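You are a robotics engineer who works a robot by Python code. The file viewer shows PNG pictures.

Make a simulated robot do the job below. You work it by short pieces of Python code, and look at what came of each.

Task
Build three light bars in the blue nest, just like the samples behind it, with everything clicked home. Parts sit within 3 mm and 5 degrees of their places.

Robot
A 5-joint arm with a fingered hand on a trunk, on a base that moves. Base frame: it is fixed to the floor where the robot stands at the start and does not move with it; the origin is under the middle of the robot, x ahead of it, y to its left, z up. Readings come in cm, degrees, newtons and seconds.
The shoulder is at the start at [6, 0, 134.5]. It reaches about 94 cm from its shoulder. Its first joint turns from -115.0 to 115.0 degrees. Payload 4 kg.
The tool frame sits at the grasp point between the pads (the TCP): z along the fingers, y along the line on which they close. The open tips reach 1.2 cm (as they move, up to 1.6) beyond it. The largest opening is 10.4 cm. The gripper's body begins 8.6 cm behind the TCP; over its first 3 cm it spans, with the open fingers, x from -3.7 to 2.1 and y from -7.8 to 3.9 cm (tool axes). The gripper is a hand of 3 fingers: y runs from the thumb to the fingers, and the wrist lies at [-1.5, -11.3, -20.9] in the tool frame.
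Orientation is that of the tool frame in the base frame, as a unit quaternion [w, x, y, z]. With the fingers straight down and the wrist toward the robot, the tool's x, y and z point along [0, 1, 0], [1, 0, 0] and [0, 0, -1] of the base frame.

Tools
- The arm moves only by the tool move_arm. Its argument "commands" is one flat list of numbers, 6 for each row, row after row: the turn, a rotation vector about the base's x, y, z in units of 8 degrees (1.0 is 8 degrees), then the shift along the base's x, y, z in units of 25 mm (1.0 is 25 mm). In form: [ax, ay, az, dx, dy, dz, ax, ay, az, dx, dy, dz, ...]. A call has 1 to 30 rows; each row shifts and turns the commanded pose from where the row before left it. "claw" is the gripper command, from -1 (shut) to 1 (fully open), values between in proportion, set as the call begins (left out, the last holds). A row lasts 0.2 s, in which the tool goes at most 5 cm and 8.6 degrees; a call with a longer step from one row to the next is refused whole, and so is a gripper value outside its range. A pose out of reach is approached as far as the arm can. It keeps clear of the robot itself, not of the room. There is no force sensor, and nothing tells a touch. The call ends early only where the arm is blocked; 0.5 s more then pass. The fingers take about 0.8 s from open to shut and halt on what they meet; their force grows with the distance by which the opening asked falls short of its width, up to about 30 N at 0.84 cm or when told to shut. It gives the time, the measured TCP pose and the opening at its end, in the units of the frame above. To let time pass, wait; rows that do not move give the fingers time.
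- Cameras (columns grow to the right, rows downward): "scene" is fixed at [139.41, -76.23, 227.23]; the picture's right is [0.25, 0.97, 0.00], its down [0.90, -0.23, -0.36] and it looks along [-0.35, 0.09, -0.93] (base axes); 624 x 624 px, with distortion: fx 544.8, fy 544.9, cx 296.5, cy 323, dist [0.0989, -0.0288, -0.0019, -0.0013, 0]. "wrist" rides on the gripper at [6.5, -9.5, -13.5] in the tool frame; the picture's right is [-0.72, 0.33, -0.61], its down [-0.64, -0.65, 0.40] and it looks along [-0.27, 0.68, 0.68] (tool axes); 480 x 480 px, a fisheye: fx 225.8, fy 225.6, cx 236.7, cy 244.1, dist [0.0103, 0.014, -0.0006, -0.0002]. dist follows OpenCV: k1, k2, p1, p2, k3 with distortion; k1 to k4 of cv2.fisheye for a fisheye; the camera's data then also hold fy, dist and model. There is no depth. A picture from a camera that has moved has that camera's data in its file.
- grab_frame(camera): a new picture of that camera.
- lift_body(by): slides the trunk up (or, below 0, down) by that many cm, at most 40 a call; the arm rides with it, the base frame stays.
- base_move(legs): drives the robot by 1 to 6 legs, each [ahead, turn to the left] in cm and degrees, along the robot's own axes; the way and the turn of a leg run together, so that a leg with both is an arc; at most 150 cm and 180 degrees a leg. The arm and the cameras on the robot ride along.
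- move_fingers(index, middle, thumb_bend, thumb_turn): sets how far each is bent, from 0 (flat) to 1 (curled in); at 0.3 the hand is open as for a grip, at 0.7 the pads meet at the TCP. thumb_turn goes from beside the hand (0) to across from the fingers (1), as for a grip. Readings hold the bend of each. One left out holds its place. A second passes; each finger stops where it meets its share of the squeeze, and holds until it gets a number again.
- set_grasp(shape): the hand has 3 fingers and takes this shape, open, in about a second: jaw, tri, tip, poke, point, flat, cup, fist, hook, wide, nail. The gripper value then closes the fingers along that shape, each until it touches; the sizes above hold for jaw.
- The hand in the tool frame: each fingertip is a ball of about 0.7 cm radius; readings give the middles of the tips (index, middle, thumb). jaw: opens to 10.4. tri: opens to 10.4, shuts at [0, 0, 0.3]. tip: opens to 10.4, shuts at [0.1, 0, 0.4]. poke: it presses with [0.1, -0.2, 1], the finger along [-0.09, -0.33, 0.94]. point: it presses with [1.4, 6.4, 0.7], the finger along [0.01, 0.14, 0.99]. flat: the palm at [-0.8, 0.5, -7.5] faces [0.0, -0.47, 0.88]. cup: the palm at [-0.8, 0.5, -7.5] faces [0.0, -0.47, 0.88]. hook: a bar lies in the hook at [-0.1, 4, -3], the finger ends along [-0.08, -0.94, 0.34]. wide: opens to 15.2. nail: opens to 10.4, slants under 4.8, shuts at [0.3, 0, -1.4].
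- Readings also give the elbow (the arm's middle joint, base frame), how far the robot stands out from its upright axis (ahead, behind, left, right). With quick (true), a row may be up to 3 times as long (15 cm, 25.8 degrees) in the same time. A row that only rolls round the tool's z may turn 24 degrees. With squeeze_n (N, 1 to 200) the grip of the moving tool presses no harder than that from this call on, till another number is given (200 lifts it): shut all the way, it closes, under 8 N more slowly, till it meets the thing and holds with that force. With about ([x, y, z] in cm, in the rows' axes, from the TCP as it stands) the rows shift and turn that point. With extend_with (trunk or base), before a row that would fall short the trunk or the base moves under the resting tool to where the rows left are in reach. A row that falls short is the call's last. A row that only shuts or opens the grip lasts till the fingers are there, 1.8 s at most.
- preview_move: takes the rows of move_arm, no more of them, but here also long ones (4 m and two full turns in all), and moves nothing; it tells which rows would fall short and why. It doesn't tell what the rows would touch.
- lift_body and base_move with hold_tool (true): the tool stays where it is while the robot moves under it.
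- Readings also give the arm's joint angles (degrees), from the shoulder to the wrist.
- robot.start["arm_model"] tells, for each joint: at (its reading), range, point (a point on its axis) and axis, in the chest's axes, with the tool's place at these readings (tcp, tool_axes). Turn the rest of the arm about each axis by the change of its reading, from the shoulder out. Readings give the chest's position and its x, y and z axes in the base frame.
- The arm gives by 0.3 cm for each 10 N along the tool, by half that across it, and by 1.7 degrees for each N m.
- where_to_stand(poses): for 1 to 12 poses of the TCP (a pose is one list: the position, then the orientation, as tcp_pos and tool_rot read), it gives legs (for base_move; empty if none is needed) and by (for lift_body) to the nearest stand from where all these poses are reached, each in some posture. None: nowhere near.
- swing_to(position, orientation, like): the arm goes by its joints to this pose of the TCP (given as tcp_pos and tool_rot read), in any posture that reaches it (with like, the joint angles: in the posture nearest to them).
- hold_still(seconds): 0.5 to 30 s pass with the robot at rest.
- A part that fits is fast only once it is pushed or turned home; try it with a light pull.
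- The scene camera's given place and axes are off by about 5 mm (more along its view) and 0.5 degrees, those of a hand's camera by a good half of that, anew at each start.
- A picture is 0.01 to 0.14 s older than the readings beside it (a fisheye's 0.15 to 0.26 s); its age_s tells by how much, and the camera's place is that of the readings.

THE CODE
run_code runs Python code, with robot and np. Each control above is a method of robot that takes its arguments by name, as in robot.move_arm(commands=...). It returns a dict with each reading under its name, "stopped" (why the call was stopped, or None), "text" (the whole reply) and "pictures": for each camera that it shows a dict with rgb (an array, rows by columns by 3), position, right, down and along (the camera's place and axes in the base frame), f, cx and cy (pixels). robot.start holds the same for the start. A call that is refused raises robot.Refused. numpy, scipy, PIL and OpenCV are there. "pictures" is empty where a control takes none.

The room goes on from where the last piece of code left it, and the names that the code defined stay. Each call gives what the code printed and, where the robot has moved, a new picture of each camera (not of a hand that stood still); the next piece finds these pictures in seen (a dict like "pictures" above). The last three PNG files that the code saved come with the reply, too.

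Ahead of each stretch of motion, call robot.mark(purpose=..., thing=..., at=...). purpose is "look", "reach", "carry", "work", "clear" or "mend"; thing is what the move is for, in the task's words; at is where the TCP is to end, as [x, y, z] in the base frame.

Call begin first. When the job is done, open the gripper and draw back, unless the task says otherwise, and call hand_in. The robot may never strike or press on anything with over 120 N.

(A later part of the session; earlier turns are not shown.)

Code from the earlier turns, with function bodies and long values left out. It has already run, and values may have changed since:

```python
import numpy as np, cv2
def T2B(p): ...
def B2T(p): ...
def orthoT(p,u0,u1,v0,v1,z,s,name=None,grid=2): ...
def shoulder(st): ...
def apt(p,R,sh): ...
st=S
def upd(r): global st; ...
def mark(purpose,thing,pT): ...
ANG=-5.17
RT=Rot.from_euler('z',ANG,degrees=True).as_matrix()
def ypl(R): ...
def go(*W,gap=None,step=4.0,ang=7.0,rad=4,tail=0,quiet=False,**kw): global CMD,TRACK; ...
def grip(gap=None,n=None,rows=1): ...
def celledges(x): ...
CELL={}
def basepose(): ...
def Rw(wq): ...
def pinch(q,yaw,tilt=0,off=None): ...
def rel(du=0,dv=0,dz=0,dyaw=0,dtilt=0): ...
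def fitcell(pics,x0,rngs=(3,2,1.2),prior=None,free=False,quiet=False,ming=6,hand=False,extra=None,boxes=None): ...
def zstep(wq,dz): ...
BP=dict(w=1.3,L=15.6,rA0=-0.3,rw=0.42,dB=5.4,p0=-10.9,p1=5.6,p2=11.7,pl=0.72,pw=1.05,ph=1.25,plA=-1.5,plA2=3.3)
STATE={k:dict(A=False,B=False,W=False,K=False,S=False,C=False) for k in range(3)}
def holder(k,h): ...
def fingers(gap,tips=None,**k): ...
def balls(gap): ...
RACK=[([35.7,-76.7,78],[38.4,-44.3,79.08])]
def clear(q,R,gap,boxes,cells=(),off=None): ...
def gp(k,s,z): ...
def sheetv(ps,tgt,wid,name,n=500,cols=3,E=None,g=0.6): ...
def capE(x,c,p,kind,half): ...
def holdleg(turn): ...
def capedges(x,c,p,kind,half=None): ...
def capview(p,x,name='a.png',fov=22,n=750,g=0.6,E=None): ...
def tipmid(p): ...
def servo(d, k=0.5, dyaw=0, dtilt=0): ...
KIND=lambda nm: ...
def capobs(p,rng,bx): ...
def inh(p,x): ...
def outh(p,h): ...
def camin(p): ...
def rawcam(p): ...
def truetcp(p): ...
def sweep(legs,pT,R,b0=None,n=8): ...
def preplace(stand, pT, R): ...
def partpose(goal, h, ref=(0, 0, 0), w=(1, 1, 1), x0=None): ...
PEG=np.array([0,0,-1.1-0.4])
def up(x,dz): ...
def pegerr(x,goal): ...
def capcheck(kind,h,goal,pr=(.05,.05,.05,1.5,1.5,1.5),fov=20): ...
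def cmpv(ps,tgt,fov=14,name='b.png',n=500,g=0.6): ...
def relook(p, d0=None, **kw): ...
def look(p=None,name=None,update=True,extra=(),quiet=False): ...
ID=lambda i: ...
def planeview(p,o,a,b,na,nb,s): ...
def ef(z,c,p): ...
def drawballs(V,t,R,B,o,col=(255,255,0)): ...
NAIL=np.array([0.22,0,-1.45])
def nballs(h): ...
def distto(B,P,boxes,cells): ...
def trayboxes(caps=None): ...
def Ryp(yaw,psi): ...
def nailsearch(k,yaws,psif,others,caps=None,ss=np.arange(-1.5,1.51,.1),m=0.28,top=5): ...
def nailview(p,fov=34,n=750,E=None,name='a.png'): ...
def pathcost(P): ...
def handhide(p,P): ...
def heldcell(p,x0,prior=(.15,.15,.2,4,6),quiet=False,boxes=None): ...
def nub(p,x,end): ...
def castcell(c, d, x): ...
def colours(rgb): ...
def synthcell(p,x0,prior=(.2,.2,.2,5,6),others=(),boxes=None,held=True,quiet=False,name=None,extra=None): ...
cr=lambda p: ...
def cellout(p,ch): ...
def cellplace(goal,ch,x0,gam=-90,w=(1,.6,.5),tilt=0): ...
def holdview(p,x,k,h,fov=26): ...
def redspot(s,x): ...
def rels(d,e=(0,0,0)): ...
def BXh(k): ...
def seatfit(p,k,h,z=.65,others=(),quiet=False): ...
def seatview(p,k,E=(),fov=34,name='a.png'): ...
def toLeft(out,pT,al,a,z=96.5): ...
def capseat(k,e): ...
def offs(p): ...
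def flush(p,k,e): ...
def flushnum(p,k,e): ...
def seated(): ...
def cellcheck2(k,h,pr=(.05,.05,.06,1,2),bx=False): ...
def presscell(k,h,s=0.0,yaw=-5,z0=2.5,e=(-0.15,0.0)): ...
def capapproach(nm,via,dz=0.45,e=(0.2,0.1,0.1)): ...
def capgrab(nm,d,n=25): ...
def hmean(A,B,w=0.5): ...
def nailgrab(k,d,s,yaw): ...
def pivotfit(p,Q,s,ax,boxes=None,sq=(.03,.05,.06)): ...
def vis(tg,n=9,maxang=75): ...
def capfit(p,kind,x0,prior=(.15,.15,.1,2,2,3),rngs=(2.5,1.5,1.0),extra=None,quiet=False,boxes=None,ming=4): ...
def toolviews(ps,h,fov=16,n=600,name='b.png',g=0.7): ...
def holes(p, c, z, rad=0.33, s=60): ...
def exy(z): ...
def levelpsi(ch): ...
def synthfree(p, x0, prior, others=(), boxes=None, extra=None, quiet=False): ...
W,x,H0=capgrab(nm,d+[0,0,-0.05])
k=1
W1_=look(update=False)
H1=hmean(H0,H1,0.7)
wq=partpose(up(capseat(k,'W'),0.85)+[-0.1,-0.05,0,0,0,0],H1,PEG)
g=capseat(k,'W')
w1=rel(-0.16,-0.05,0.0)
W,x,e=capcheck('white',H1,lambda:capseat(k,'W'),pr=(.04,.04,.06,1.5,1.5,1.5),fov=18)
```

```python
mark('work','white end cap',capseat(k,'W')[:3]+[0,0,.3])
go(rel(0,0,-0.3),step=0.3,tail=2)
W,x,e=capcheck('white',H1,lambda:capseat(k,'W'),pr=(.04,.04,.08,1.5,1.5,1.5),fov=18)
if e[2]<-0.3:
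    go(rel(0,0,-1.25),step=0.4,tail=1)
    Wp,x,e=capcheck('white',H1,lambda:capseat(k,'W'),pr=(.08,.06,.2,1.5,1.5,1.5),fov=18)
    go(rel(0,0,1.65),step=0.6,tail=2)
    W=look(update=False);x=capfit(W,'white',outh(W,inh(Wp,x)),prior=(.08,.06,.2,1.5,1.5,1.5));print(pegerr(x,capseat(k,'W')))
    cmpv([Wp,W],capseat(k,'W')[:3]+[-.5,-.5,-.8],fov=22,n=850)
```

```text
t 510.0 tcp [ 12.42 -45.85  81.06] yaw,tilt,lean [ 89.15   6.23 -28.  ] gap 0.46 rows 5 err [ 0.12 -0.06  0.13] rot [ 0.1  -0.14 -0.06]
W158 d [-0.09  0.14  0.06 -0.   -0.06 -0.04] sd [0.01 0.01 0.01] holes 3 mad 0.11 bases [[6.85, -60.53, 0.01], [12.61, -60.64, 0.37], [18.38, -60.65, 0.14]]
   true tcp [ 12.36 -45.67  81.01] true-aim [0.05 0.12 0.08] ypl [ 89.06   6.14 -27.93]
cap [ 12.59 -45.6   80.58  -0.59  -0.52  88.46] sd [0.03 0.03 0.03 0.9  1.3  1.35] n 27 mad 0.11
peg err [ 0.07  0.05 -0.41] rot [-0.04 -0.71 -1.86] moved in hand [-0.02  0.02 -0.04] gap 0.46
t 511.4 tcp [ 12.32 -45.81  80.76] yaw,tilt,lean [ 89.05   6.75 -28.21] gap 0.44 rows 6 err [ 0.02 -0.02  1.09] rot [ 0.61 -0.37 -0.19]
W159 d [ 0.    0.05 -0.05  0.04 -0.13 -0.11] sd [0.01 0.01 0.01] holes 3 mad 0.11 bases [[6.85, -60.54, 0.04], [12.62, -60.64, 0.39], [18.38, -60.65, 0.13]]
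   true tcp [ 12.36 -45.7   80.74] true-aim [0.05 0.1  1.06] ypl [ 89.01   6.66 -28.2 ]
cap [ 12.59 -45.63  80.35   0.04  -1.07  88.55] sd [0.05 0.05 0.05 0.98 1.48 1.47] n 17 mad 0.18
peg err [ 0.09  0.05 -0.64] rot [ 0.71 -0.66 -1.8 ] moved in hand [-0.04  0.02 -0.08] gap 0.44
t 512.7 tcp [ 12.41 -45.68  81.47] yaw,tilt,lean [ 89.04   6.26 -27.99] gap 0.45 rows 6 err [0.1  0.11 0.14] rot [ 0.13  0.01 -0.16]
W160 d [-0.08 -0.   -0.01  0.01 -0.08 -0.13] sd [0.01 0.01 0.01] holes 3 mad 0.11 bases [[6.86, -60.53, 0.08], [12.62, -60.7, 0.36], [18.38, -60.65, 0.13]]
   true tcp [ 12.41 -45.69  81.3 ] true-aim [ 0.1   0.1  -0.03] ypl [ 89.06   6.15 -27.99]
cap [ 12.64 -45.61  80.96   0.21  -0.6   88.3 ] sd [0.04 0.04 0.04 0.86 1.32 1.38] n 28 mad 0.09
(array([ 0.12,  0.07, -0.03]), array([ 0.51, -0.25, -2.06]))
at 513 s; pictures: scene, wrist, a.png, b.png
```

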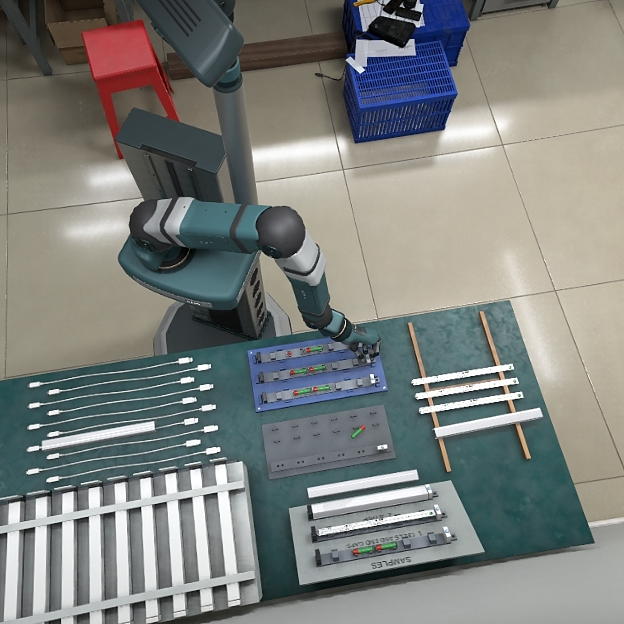

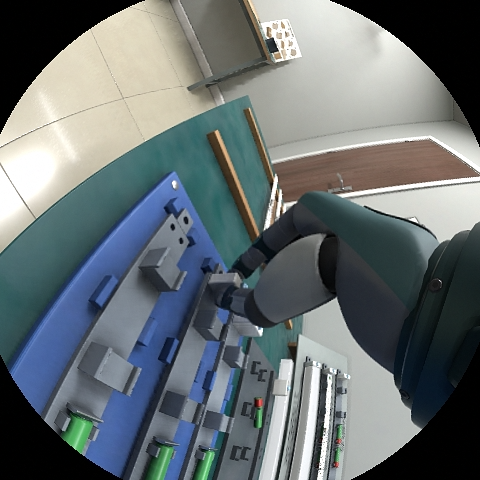

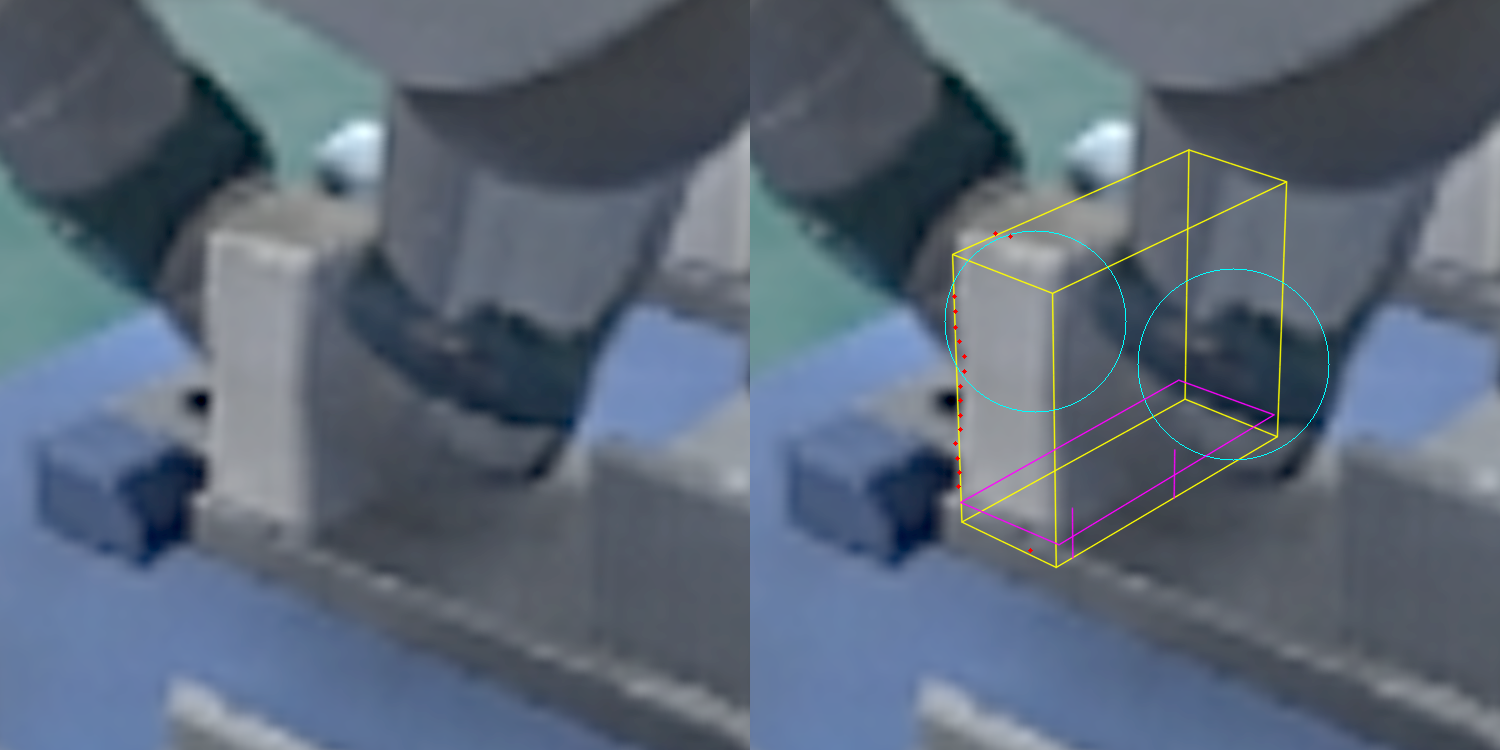

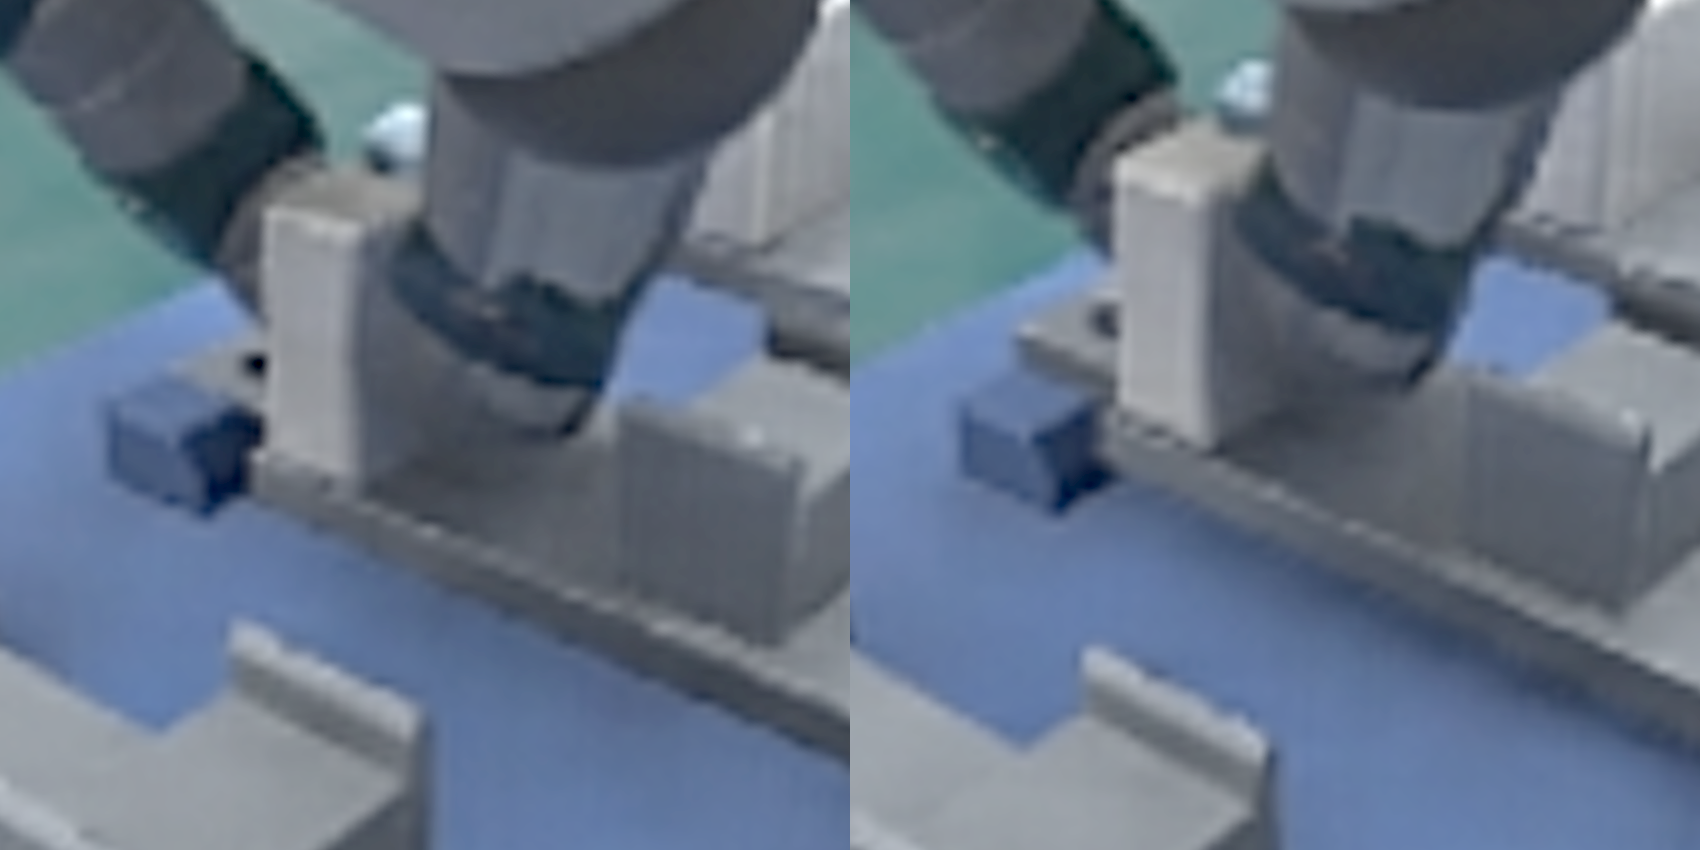

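```python
mark('clear','white end cap',capseat(k,'W')[:3]+[0,0,6])
go(rel(-0.03,0,-0.5),tail=1,quiet=True)
grip(1.9,n=30)
go(rel(0,0,6),step=2.5,tail=1)
W=look();x=capfit(W,'white',capseat(k,'W'),prior=(.1,.1,.15,2,2,3));print(pegerr(x,capseat(k,'W')));capview(W,x,fov=18)
x5=fitcell([ID('W133'),ID('W135'),ID('W152'),ID('W153')],CELL[5],hand=True,prior=(.3,.3,.02,5,.5));CELL[5]=np.r_[x5[:2],79.13,x5[3],0]
sh=B2T(shoulder(st));print(sh,basepose())
def psiat(q,yaw):
    w=pinch(q,yaw,0,off=NAIL);return yaw-(apt(T2B(np.array(w[:3])),RT@Rw(w),shoulder(st))[0]-ANG)
print([(y,round(psiat(gp(5,-1.4,79.5),y),1)) for y in (35,40,45,50)])
C5=CELL[5].copy();bx=trayboxes()
def clr(q,yaw,psi,h=1.6):
    R=Ryp(yaw,psi);return min(distto(B,(B[:,:3]-NAIL)@R.T+np.r_[q[:2],79.3],bx,[]).min() for B in (nballs(h),nballs(1.2)))
for y in (36,40,44,48): print(y,[(s,round(float(clr(gp(5,s,0),y,y-38)),2)) for s in(-1.2,-1.3,-1.4,-1.5,-1.6)])
for y in (42,46,50):
    print(y);print(np.array([[clr(np.array([u,v]),y,y-38) for u in np.arange(31.8,33.3,.2)] for v in np.arange(-52.6,-54.7,-.3)]))
```

```text
t 514.6 tcp [ 12.31 -45.77  80.91] [ 89.24   6.09 -28.01] gap 1.89 bend [0.62, 0.96, 0.63, 1.0] tips [[0.04, 1.69, 0.39], [-0.87, -0.45, -5.11], [0.04, -1.7, 0.33]]
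t 515.8 tcp [ 12.13 -45.85  86.92] yaw,tilt,lean [ 89.12   6.12 -27.89] gap 2.08 rows 5 err [-0.14 -0.06  0.09] rot [-0.01  0.13 -0.07]
W161 d [ 0.02  0.07 -0.23 -0.04 -0.08 -0.04] sd [0.01 0.02 0.02] holes 4 mad 0.08 bases [[6.85, -60.52, 0.01], [12.62, -60.63, 0.33], [18.4, -60.58, 0.09]]
   true tcp [ 12.25 -45.77  86.65] true-aim [-0.02  0.02 -0.19] ypl [ 89.13   6.18 -28.09]
cap [ 12.61 -45.57  80.62   0.09  -1.73  91.37] sd [0.06 0.05 0.07 0.94 1.03 0.76] n 50 mad 0.12
(array([ 0.11,  0.12, -0.37]), array([ 1.16, -1.04,  1.03]))
cell [ 31.5  -52.03  79.09 121.23  -0.5 ] sd [0.   0.   0.   0.14 0.14] n [38, 36, 39, 37] mad 0.23
[-15.97 -92.98 118.38] [-21.06 -89.92 -30.13]
[(35, np.float64(-2.8)), (40, np.float64(2.0)), (45, np.float64(6.7)), (50, np.float64(11.4))]
36 [(-1.2, 0.04), (-1.3, 0.14), (-1.4, 0.24), (-1.5, 0.21), (-1.6, 0.17)]
40 [(-1.2, 0.14), (-1.3, 0.24), (-1.4, 0.33), (-1.5, 0.32), (-1.6, 0.28)]
44 [(-1.2, 0.23), (-1.3, 0.33), (-1.4, 0.39), (-1.5, 0.29), (-1.6, 0.19)]
48 [(-1.2, 0.32), (-1.3, 0.25), (-1.4, 0.15), (-1.5, 0.05), (-1.6, -0.05)]
42
[[-0.38 -0.25 -0.13 -0.02  0.1  -0.04 -0.19 -0.29]
 [-0.13 -0.02  0.11  0.22  0.12 -0.04 -0.19 -0.29]
 [ 0.12  0.22  0.34  0.3   0.12 -0.04 -0.19 -0.29]
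 [ 0.4   0.46  0.32  0.19  0.09 -0.04 -0.19 -0.29]
 [ 0.37  0.23  0.11 -0.03 -0.17 -0.27 -0.32 -0.33]
 [ 0.17  0.02 -0.13 -0.25 -0.38 -0.52 -0.61 -0.62]
 [-0.03 -0.17 -0.32 -0.47 -0.61 -0.72 -0.85 -0.88]
 [-0.22 -0.37 -0.52 -0.67 -0.78 -0.88 -0.89 -0.89]]
46
[[-0.28 -0.15 -0.03  0.1   0.23  0.09 -0.08 -0.21]
 [-0.05  0.08  0.21  0.33  0.26  0.09 -0.08 -0.21]
 [ 0.2   0.31  0.31  0.21  0.14  0.09 -0.08 -0.21]
 [ 0.37  0.22  0.07 -0.05 -0.15 -0.2  -0.2  -0.21]
 [ 0.15  0.01 -0.12 -0.28 -0.41 -0.49 -0.5  -0.5 ]
 [-0.03 -0.19 -0.34 -0.46 -0.61 -0.76 -0.79 -0.79]
 [-0.22 -0.37 -0.53 -0.68 -0.8  -0.89 -0.89 -0.88]
 [-0.4  -0.56 -0.71 -0.85 -0.89 -0.89 -0.89 -0.81]]
50
[[-0.19 -0.05  0.08  0.22  0.36  0.24  0.06 -0.1 ]
 [ 0.03  0.17  0.3   0.27  0.23  0.23  0.06 -0.1 ]
 [ 0.27  0.19  0.07 -0.01 -0.06 -0.07 -0.07 -0.1 ]
 [ 0.14 -0.02 -0.17 -0.29 -0.36 -0.37 -0.37 -0.36]
 [-0.06 -0.2  -0.36 -0.52 -0.64 -0.67 -0.67 -0.64]
 [-0.23 -0.4  -0.56 -0.69 -0.81 -0.88 -0.88 -0.81]
 [-0.4  -0.57 -0.73 -0.86 -0.89 -0.89 -0.87 -0.81]
 [-0.57 -0.73 -0.86 -0.89 -0.89 -0.87 -0.76 -0.6 ]]
at 516 s; pictures: scene, wrist, a.png
```

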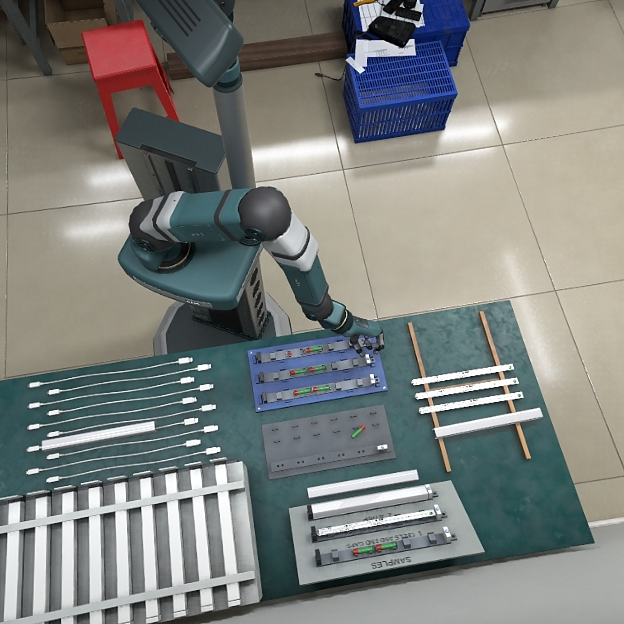

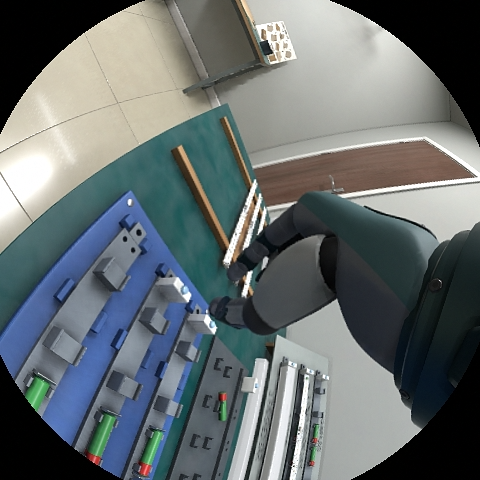

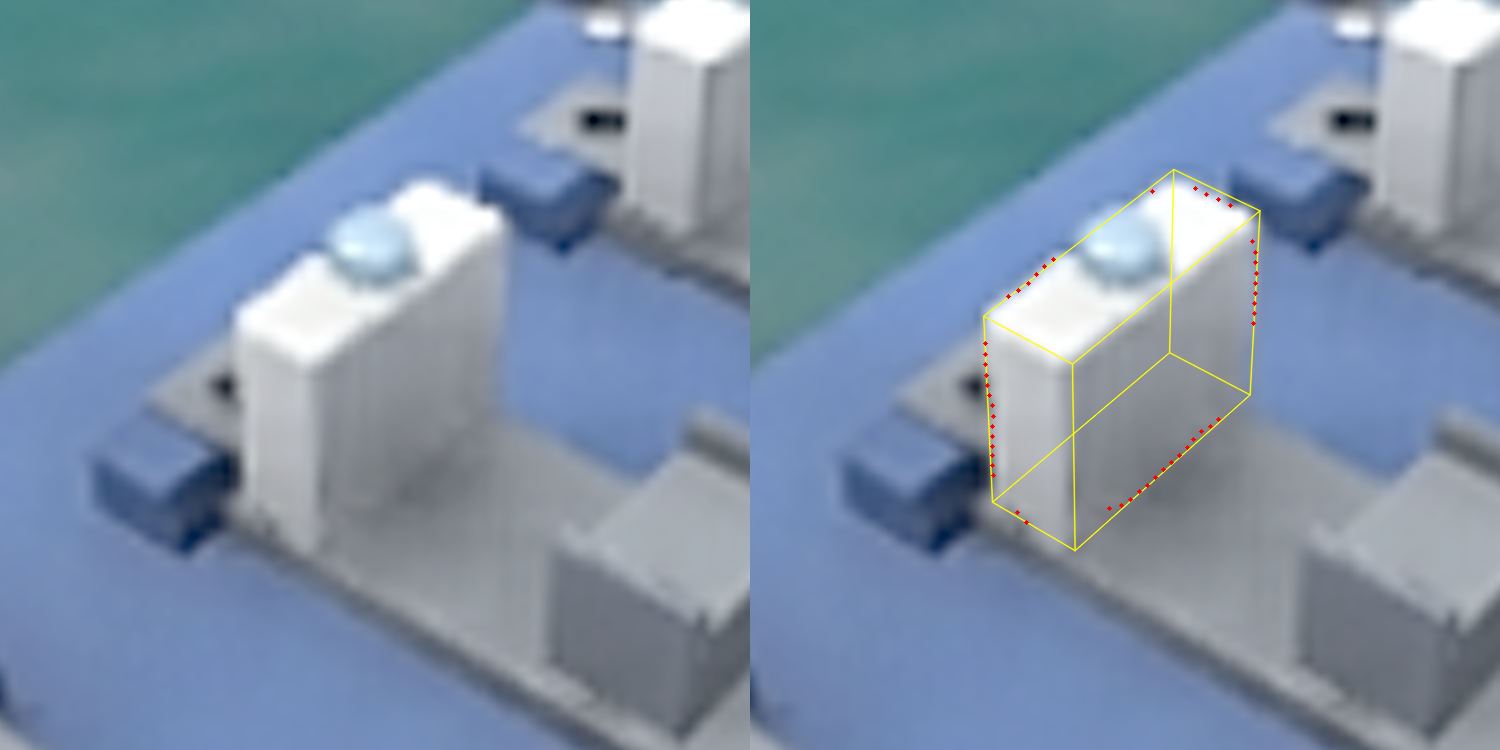

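```python
print(RACK,[ (k_,v_) for k_,v_ in BP.items()] if isinstance(BP,dict) else BP)
res=[]
def bodyclr(P,yaw):
    a=np.array([np.cos(np.radians(yaw+90)),np.sin(np.radians(yaw+90)),0]);pts=np.r_[P,79.12]+np.linspace(-1.8,1.8,9)[:,None]*a
    return distto(np.c_[pts,np.full(9,.52)],pts,bx,[]).min()
for y in (25,35,45,55,65):
    g=np.array([np.cos(np.radians(y-90)),np.sin(np.radians(y-90))]);best=[]
    for u in np.arange(28,34.1,.25):
        for v in np.arange(-58,-47,.25):
            P=np.array([u,v]);b=bodyclr(P,y)
            if b<0.15: continue
            c1=clr(P,y,y-38,1.55)
            if c1<0.2: continue
            c2=clr(P+1.4*g,y,y-38,1.4);best.append((min(c1,c2+0.1),c1,c2,b,u,v))
    best.sort(reverse=True);print(y,np.round(best[:3],2).tolist())
orthoT(ID('W153'),22,40,-62,-42,78.6,45,name='b.png') if True else None
```

```text
[([35.7, -76.7, 78], [38.4, -44.3, 79.08])] [('w', 1.301248264647427), ('L', 15.6), ('rA0', -0.32299404744033244), ('rw', 0.4028102104608128), ('dB', 5.43223124247775), ('p0', -11.052450701707924), ('p1', 5.574784402895751), ('p2', 11.578811940250281), ('pl', 0.6408386934451891), ('pw', 1.0244938548154399), ('ph', 1.1259413198424577), ('plA', -1.5), ('plA2', 3.3)]
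25 []
35 []
45 [[-0.2, 0.25, -0.3, 0.15, 32.5, -52.75]]
55 [[-0.2, 0.48, -0.3, 0.2, 32.75, -52.5], [-0.2, 0.44, -0.3, 0.2, 32.75, -58.0], [-0.2, 0.41, -0.3, 0.25, 32.75, -57.75]]
65 [[-0.0, 0.46, -0.1, 0.24, 32.75, -57.25], [-0.0, 0.43, -0.1, 0.26, 32.75, -51.75], [-0.0, 0.31, -0.1, 0.42, 32.75, -57.0]]
at 516 s; pictures: b.png
```

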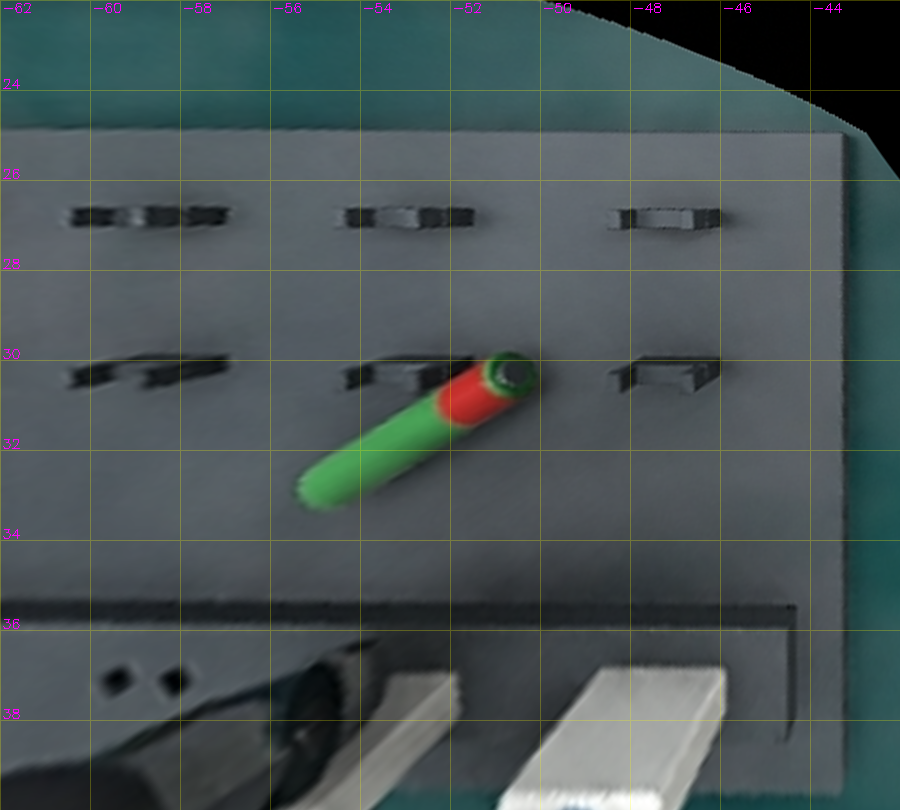

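```python
def clr2(q,yaw,h,dz=0,tilt=0):
    w=pinch(np.r_[q[:2],79.3+dz],yaw,tilt,off=NAIL);R=Rw(w);B=nballs(h);D=distto(B,(B[:,:3]-NAIL)@R.T+np.r_[q[:2],79.3+dz],bx,[]);return round(float(D.min()),2),int(D.argmin())//6
for y,P in ((55,(32.75,-52.5)),(58,(32.75,-52.3)),(60,(32.75,-52.15)),(65,(32.75,-51.75))):
    P=np.array(P);g=np.array([np.cos(np.radians(y-90)),np.sin(np.radians(y-90))])
    print(y,'body',round(bodyclr(P,y),2),'centre',clr2(P,y,1.55),'release',[[clr2(P+1.4*g,y,h,dz) for h in(1.1,1.4)] for dz in(0,.2,.4)])
    q0=gp(5,-1.4,0)[:2];print('   path',[clr2(q0+(P+1.4*g-q0)*t,43+(y-43)*t,1.1,0.3) for t in np.linspace(0,1,6)])
```

```text
55 body 0.2 centre (0.47, 3) release [[(-0.22, 6), (-0.3, 6)], [(-0.05, 6), (-0.11, 6)], [(0.13, 6), (0.08, 6)]]
   path [(0.4, 4), (0.48, 3), (0.38, 3), (0.33, 6), (0.16, 6), (0.04, 6)]
58 body 0.17 centre (0.57, 4) release [[(-0.17, 6), (-0.26, 6)], [(-0.01, 6), (-0.08, 6)], [(0.17, 6), (0.11, 6)]]
   path [(0.4, 4), (0.51, 3), (0.44, 3), (0.36, 6), (0.2, 6), (0.08, 6)]
60 body 0.17 centre (0.55, 4) release [[(-0.13, 6), (-0.23, 6)], [(0.02, 6), (-0.06, 6)], [(0.19, 6), (0.04, 6)]]
   path [(0.4, 4), (0.53, 3), (0.49, 3), (0.38, 6), (0.23, 6), (0.11, 6)]
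65 body 0.26 centre (0.51, 4) release [[(-0.01, 6), (-0.1, 6)], [(0.13, 6), (0.04, 6)], [(0.28, 6), (0.2, 6)]]
   path [(0.4, 4), (0.59, 3), (0.6, 6), (0.45, 6), (0.32, 6), (0.2, 6)]
at 516 s; pictures: none, as the robot has not moved
```

```python
kc=5;s=-1.37;yaw=43
mark('reach','cell',gp(kc,s,80.9))
upd(robot.set_grasp(shape='nail'))
wq=pinch(gp(kc,s,81.0)-[0.1,0.1,0],yaw,0,off=NAIL);print(np.round(wq,2),ypl(RT@Rw(wq)))
go(zstep(wq,5.5),wq,gap=1.9,tail=2,rad=3,squeeze_n=30)
W=look();xc=fitcell([W],CELL[kc],prior=(.1,.1,.03,2,1),hand=True);nailview(W,E=celledges(xc));print(tipmid(W),gp(kc,s,79.48),st['fingertips'],offs(W))
```

```text
[ 32.32 -53.53  79.57  37.15   6.  ] [43.   -0.   -3.62]
t 525.6 tcp [ 32.31 -53.57  79.56] yaw,tilt,lean [43.17  0.07 -3.8 ] gap 1.93 rows 12 err [-0.02 -0.04 -0.01] rot [-0.08 -0.17  0.17]
W162 d [ 0.11  0.07  0.05 -0.02  0.01 -0.06] sd [0.01 0.02 0.01] holes 0 mad 0.09 bases [[6.85, -60.53, 0.02], [12.62, -60.63, 0.34], [18.39, -60.67, 0.11]]
   true tcp [ 32.38 -53.58  79.61] true-aim [ 0.05 -0.06  0.04] ypl [43.22 -0.01 -3.75]
cell [ 31.49 -52.08  79.12 122.    -0.22] sd [0.02 0.01 0.03 0.78 0.89] n [33] mad 0.16
[ 32.11 -53.34  81.04] [ 32.21 -53.2   79.48] [[0.24, 1.64, -1.39], [-0.85, -0.4, -4.76], [0.29, -1.7, -1.51]] [ 0.05 -0.06  0.04]
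at 526 s; pictures: scene, wrist, a.png
```

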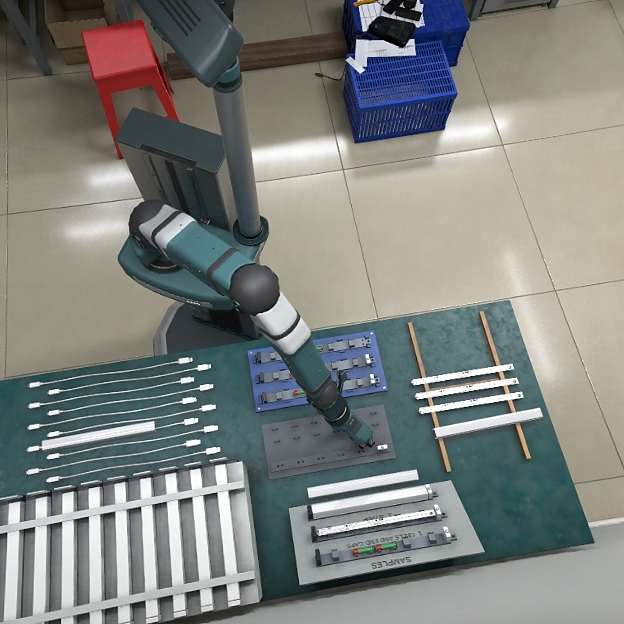

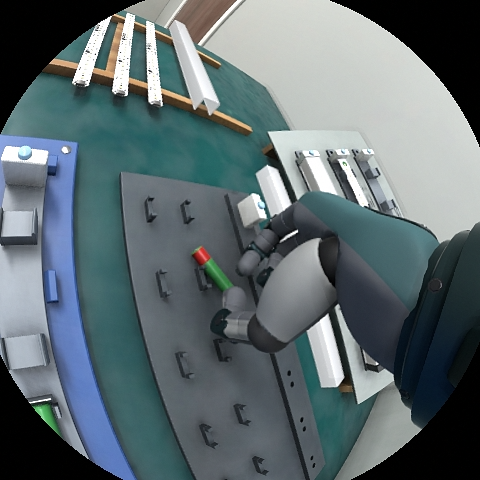

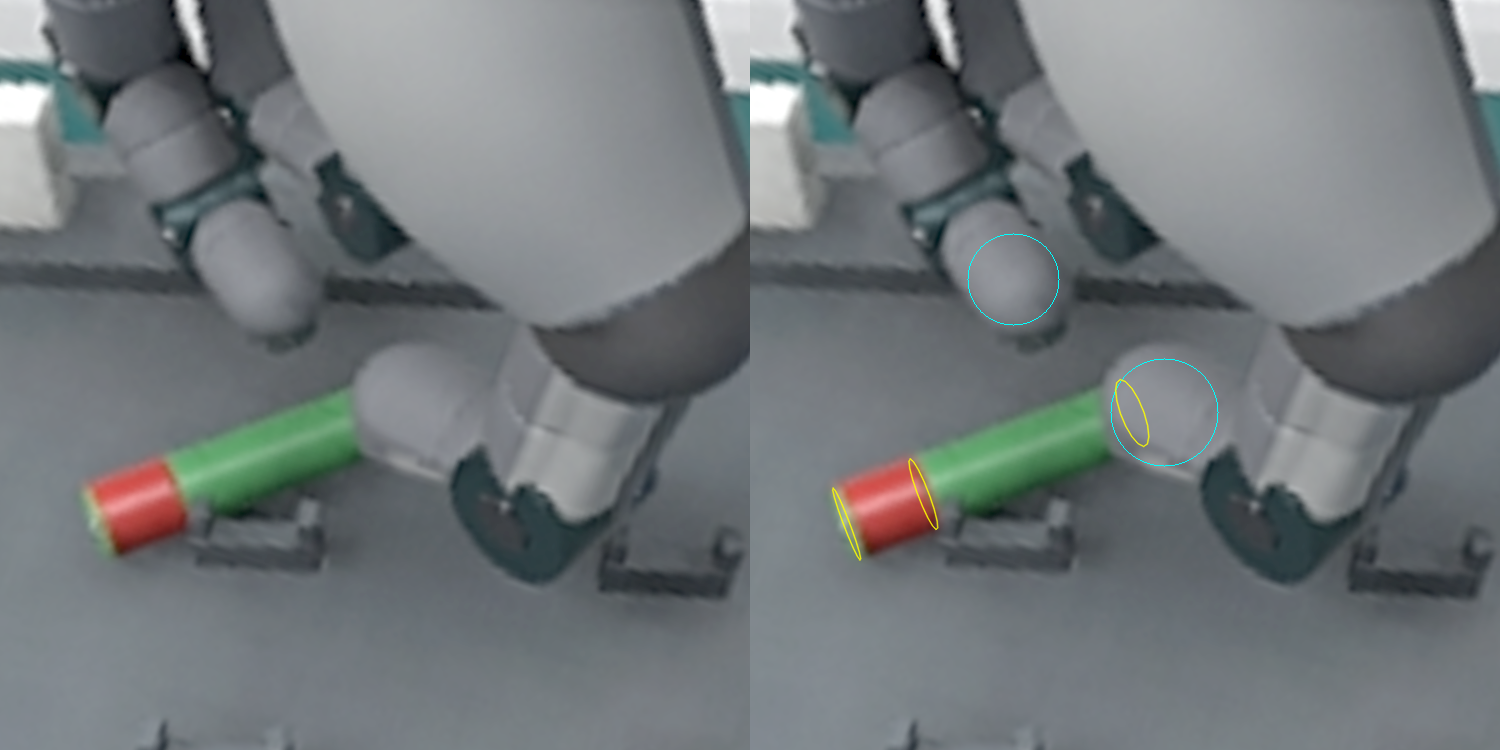

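```python
d=gp(kc,s,79.46)-tipmid(W)+[0.06,0.06,0];print(d)
w1=rel(*d);go(zstep(w1,1.0),w1,step=0.8,tail=2,rad=0.4)
W=look(quiet=True);print(tipmid(W),offs(W))
go(rel(0,0,0.03),gap=0,squeeze_n=6,tail=3,quiet=True);grip(n=6)
W=look();xc=synthcell(W,CELL[kc],prior=(.2,.2,.02,6,.3));nailview(W,E=celledges(xc),fov=28);print(tipmid(W),st['fingertips'])
```

```text
[ 0.16  0.19 -1.58]
t 526.9 tcp [ 32.54 -53.34  78.02] yaw,tilt,lean [43.17  0.17 -3.74] gap 1.93 rows 6 err [ 0.05 -0.02  0.03] rot [-0.01 -0.24  0.17]
[ 32.38 -52.96  79.48] [0.16 0.08 0.06]
t 529.0 tcp [ 32.54 -53.36  78.07] [43.17  0.12 -3.64] gap 0.59 bend [0.75, 1.0, 0.5, 1.0] tips [[0.38, 0.89, -1.34], [-0.93, -0.27, -5.77], [0.33, -1.18, -1.47]]
W164 d [0.01 0.02 0.02 0.06 0.01 0.03] sd [0.   0.02 0.01] holes 0 mad 0.06 bases [[6.85, -60.53, 0.02], [12.62, -60.63, 0.34], [18.39, -60.68, 0.11]]
   true tcp [ 32.68 -53.26  78.07] true-aim [0.18 0.05 0.05] ypl [43.33  0.1  -3.7 ]
cell [ 31.57 -52.05  79.15 128.26  -0.13] sd [0.02 0.01 0.02 0.4  0.28]
[ 32.27 -53.04  79.45] [[0.38, 0.89, -1.34], [-0.93, -0.27, -5.77], [0.33, -1.18, -1.47]]
at 529 s; pictures: scene, wrist, a.png
```

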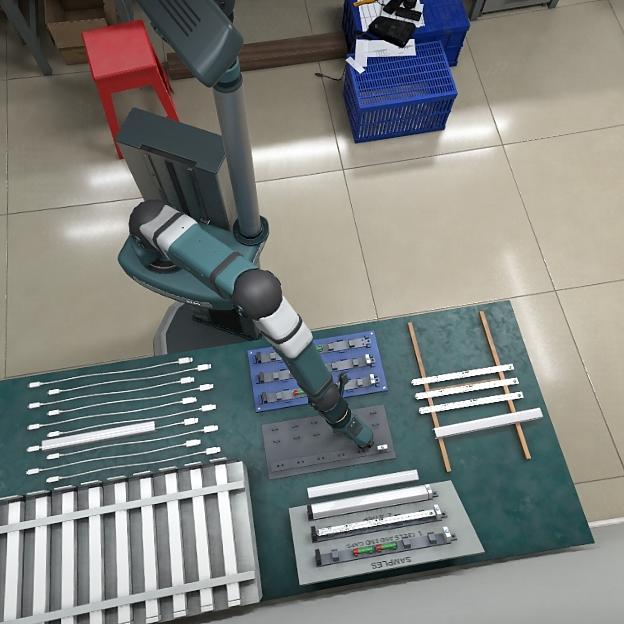

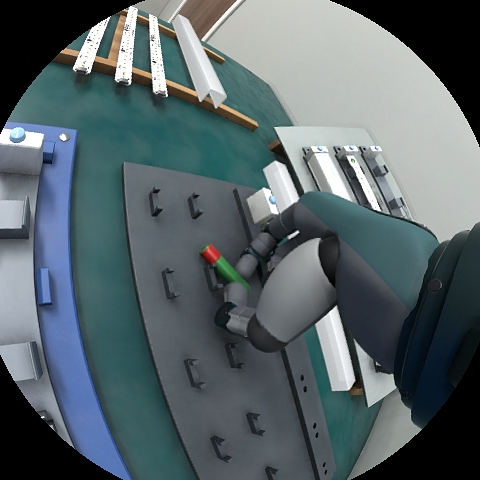

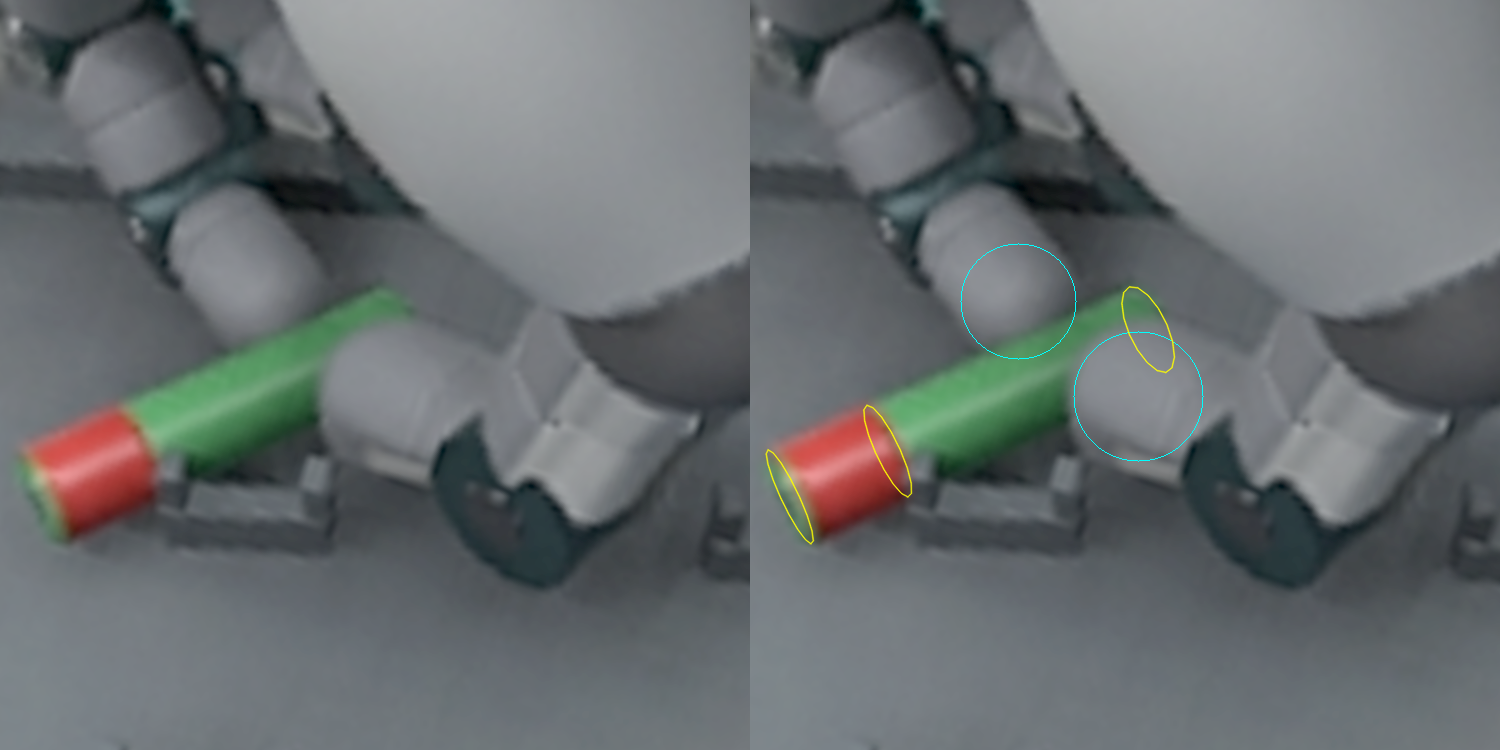

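```python
P=np.array([32.85,-52.1]);y2=60;g=np.array([np.cos(np.radians(y2-92)),np.sin(np.radians(y2-92))])
print('body',bodyclr(P,y2-2),'centre',clr2(P,y2,1.6,0.15),clr2(P,y2-3,1.6,0.15),'release',clr2(P+1.2*g,y2,1.45,0.4,4))
t,R=truetcp(W);OFF=R.T@(tipmid(W)-t);o=offs(W)*[0.7,0.7,1];print(OFF,o)
q0=tipmid(W);q1=np.r_[P+1.2*g,79.68]
wa=pinch(q0+[0.25,0.1,0.25]-o,44,0,off=OFF);wb=pinch((q0+q1)/2+[0.1,0.05,0.15]-o,49,2,off=OFF);wc=pinch(q1-o,y2,4,off=OFF)
mark('carry','cell',np.array(wc[:3]))
go(wa,wb,wc,step=0.4,ang=4,rad=0.3,tail=2)
W=look();xc=synthcell(W,np.r_[P,79.2,148,-3],prior=(.2,.2,.05,6,1.5));nailview(W,E=celledges(xc),fov=28);print(tipmid(W),st['fingertips'])
```

```text
body 0.33911248308488895 centre (0.61, 4) (0.49, 4) release (0.14, 6)
[ 0.35 -0.15 -1.4 ] [0.13 0.03 0.05]
t 531.1 tcp [ 34.54 -52.9   78.49] yaw,tilt,lean [ 60.17   3.99 -18.67] gap 0.59 rows 10 err [0.   0.06 0.06] rot [-0.02 -0.01  0.17]
W165 d [ 0.06  0.    0.07  0.06 -0.01  0.18] sd [0.   0.02 0.01] holes 0 mad 0.07 bases [[6.85, -60.53, 0.02], [12.62, -60.63, 0.34], [18.39, -60.69, 0.11]]
   true tcp [ 34.53 -52.88  78.48] true-aim [0.02 0.09 0.06] ypl [ 60.28   4.07 -18.72]
cell [ 32.93 -52.02  79.28 143.9   -7.36] sd [0.04 0.02 0.03 0.85 0.72]
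[ 33.75 -52.7   79.72] [[0.38, 0.89, -1.34], [-0.93, -0.27, -5.77], [0.28, -1.17, -1.52]]
at 531 s; pictures: scene, wrist, a.png
```

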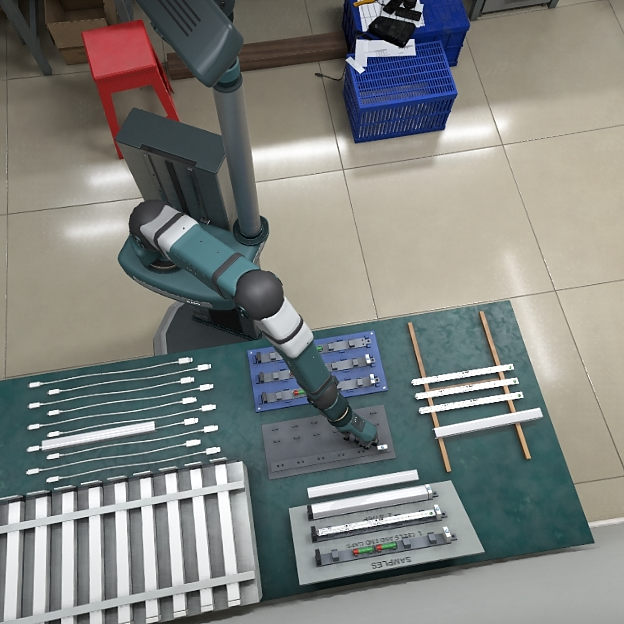

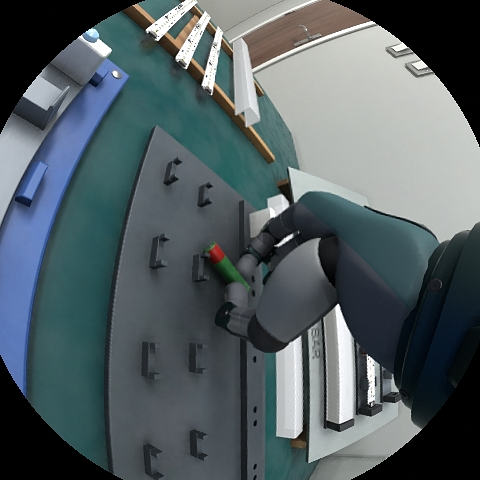

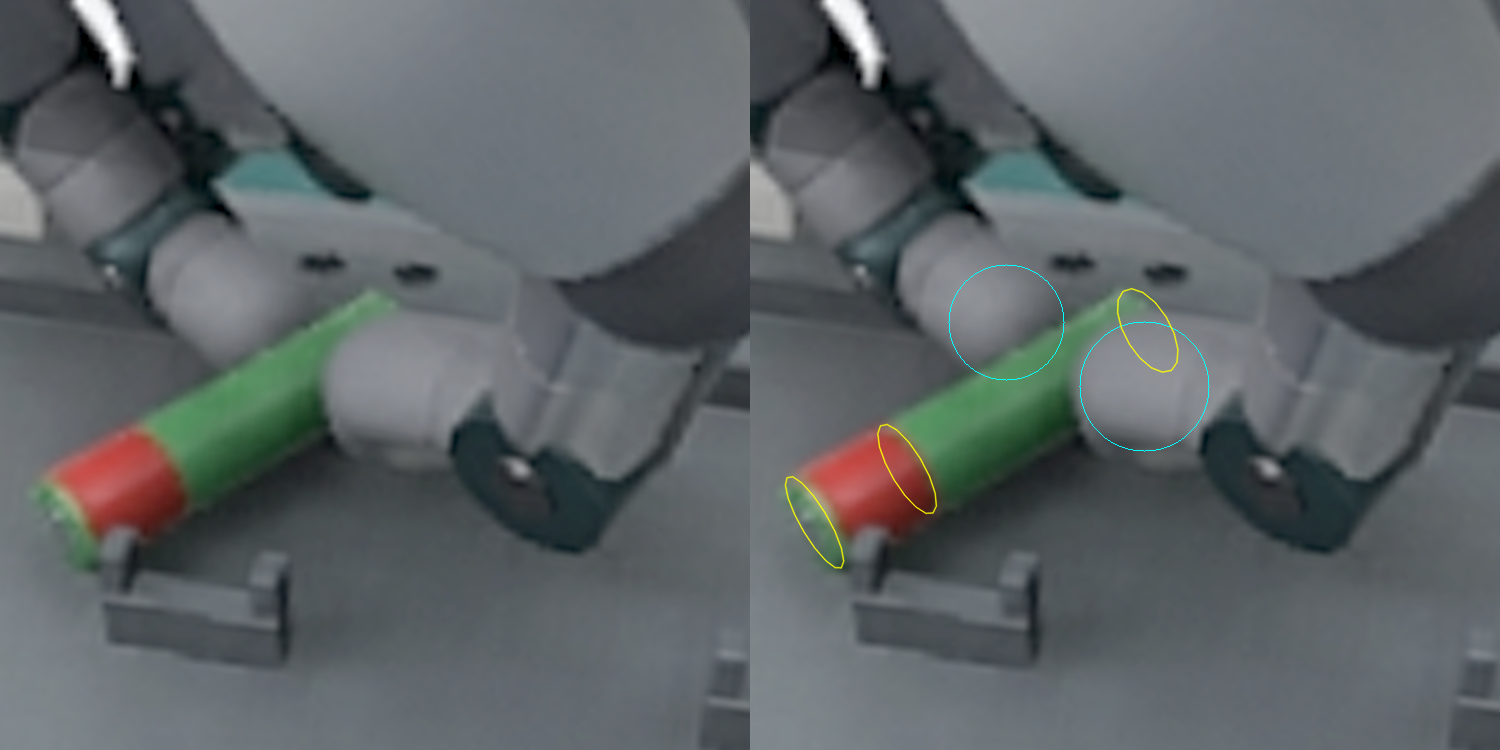

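```python
mark('reach','cell',np.r_[P,78.2])
go(rel(0,0,0.1),gap=1.8,squeeze_n=30,tail=2,quiet=True)
W=look();xc=synthcell(W,np.r_[xc[:2],79.13,146,0],prior=(.2,.2,.02,6,.3));nailview(W,E=celledges(xc),fov=28);print(tipmid(W),st['fingertips'])
CELL[5]=xc.copy()
for y in (54,57,60): print(y,clr2(gp(5,0.1,0),y,1.6,0.15))
```

```text
W166 d [ 0.06 -0.01  0.08  0.09 -0.06  0.  ] sd [0.   0.02 0.01] holes 0 mad 0.07 bases [[6.85, -60.53, 0.02], [12.62, -60.63, 0.34], [18.39, -60.69, 0.11]]
   true tcp [ 34.55 -52.92  78.55] true-aim [0.03 0.05 0.03] ypl [ 60.26   4.05 -18.66]
cell [ 32.89 -52.13  79.13 147.58  -0.6 ] sd [0.02 0.01 0.02 0.41 0.25]
[ 33.9  -52.72  79.82] [[0.28, 1.54, -1.42], [-0.92, -0.34, -5.08], [0.16, -1.66, -1.42]]
54 (0.27, 6)
57 (0.44, 4)
60 (0.56, 4)
at 532 s; pictures: scene, wrist, a.png
```

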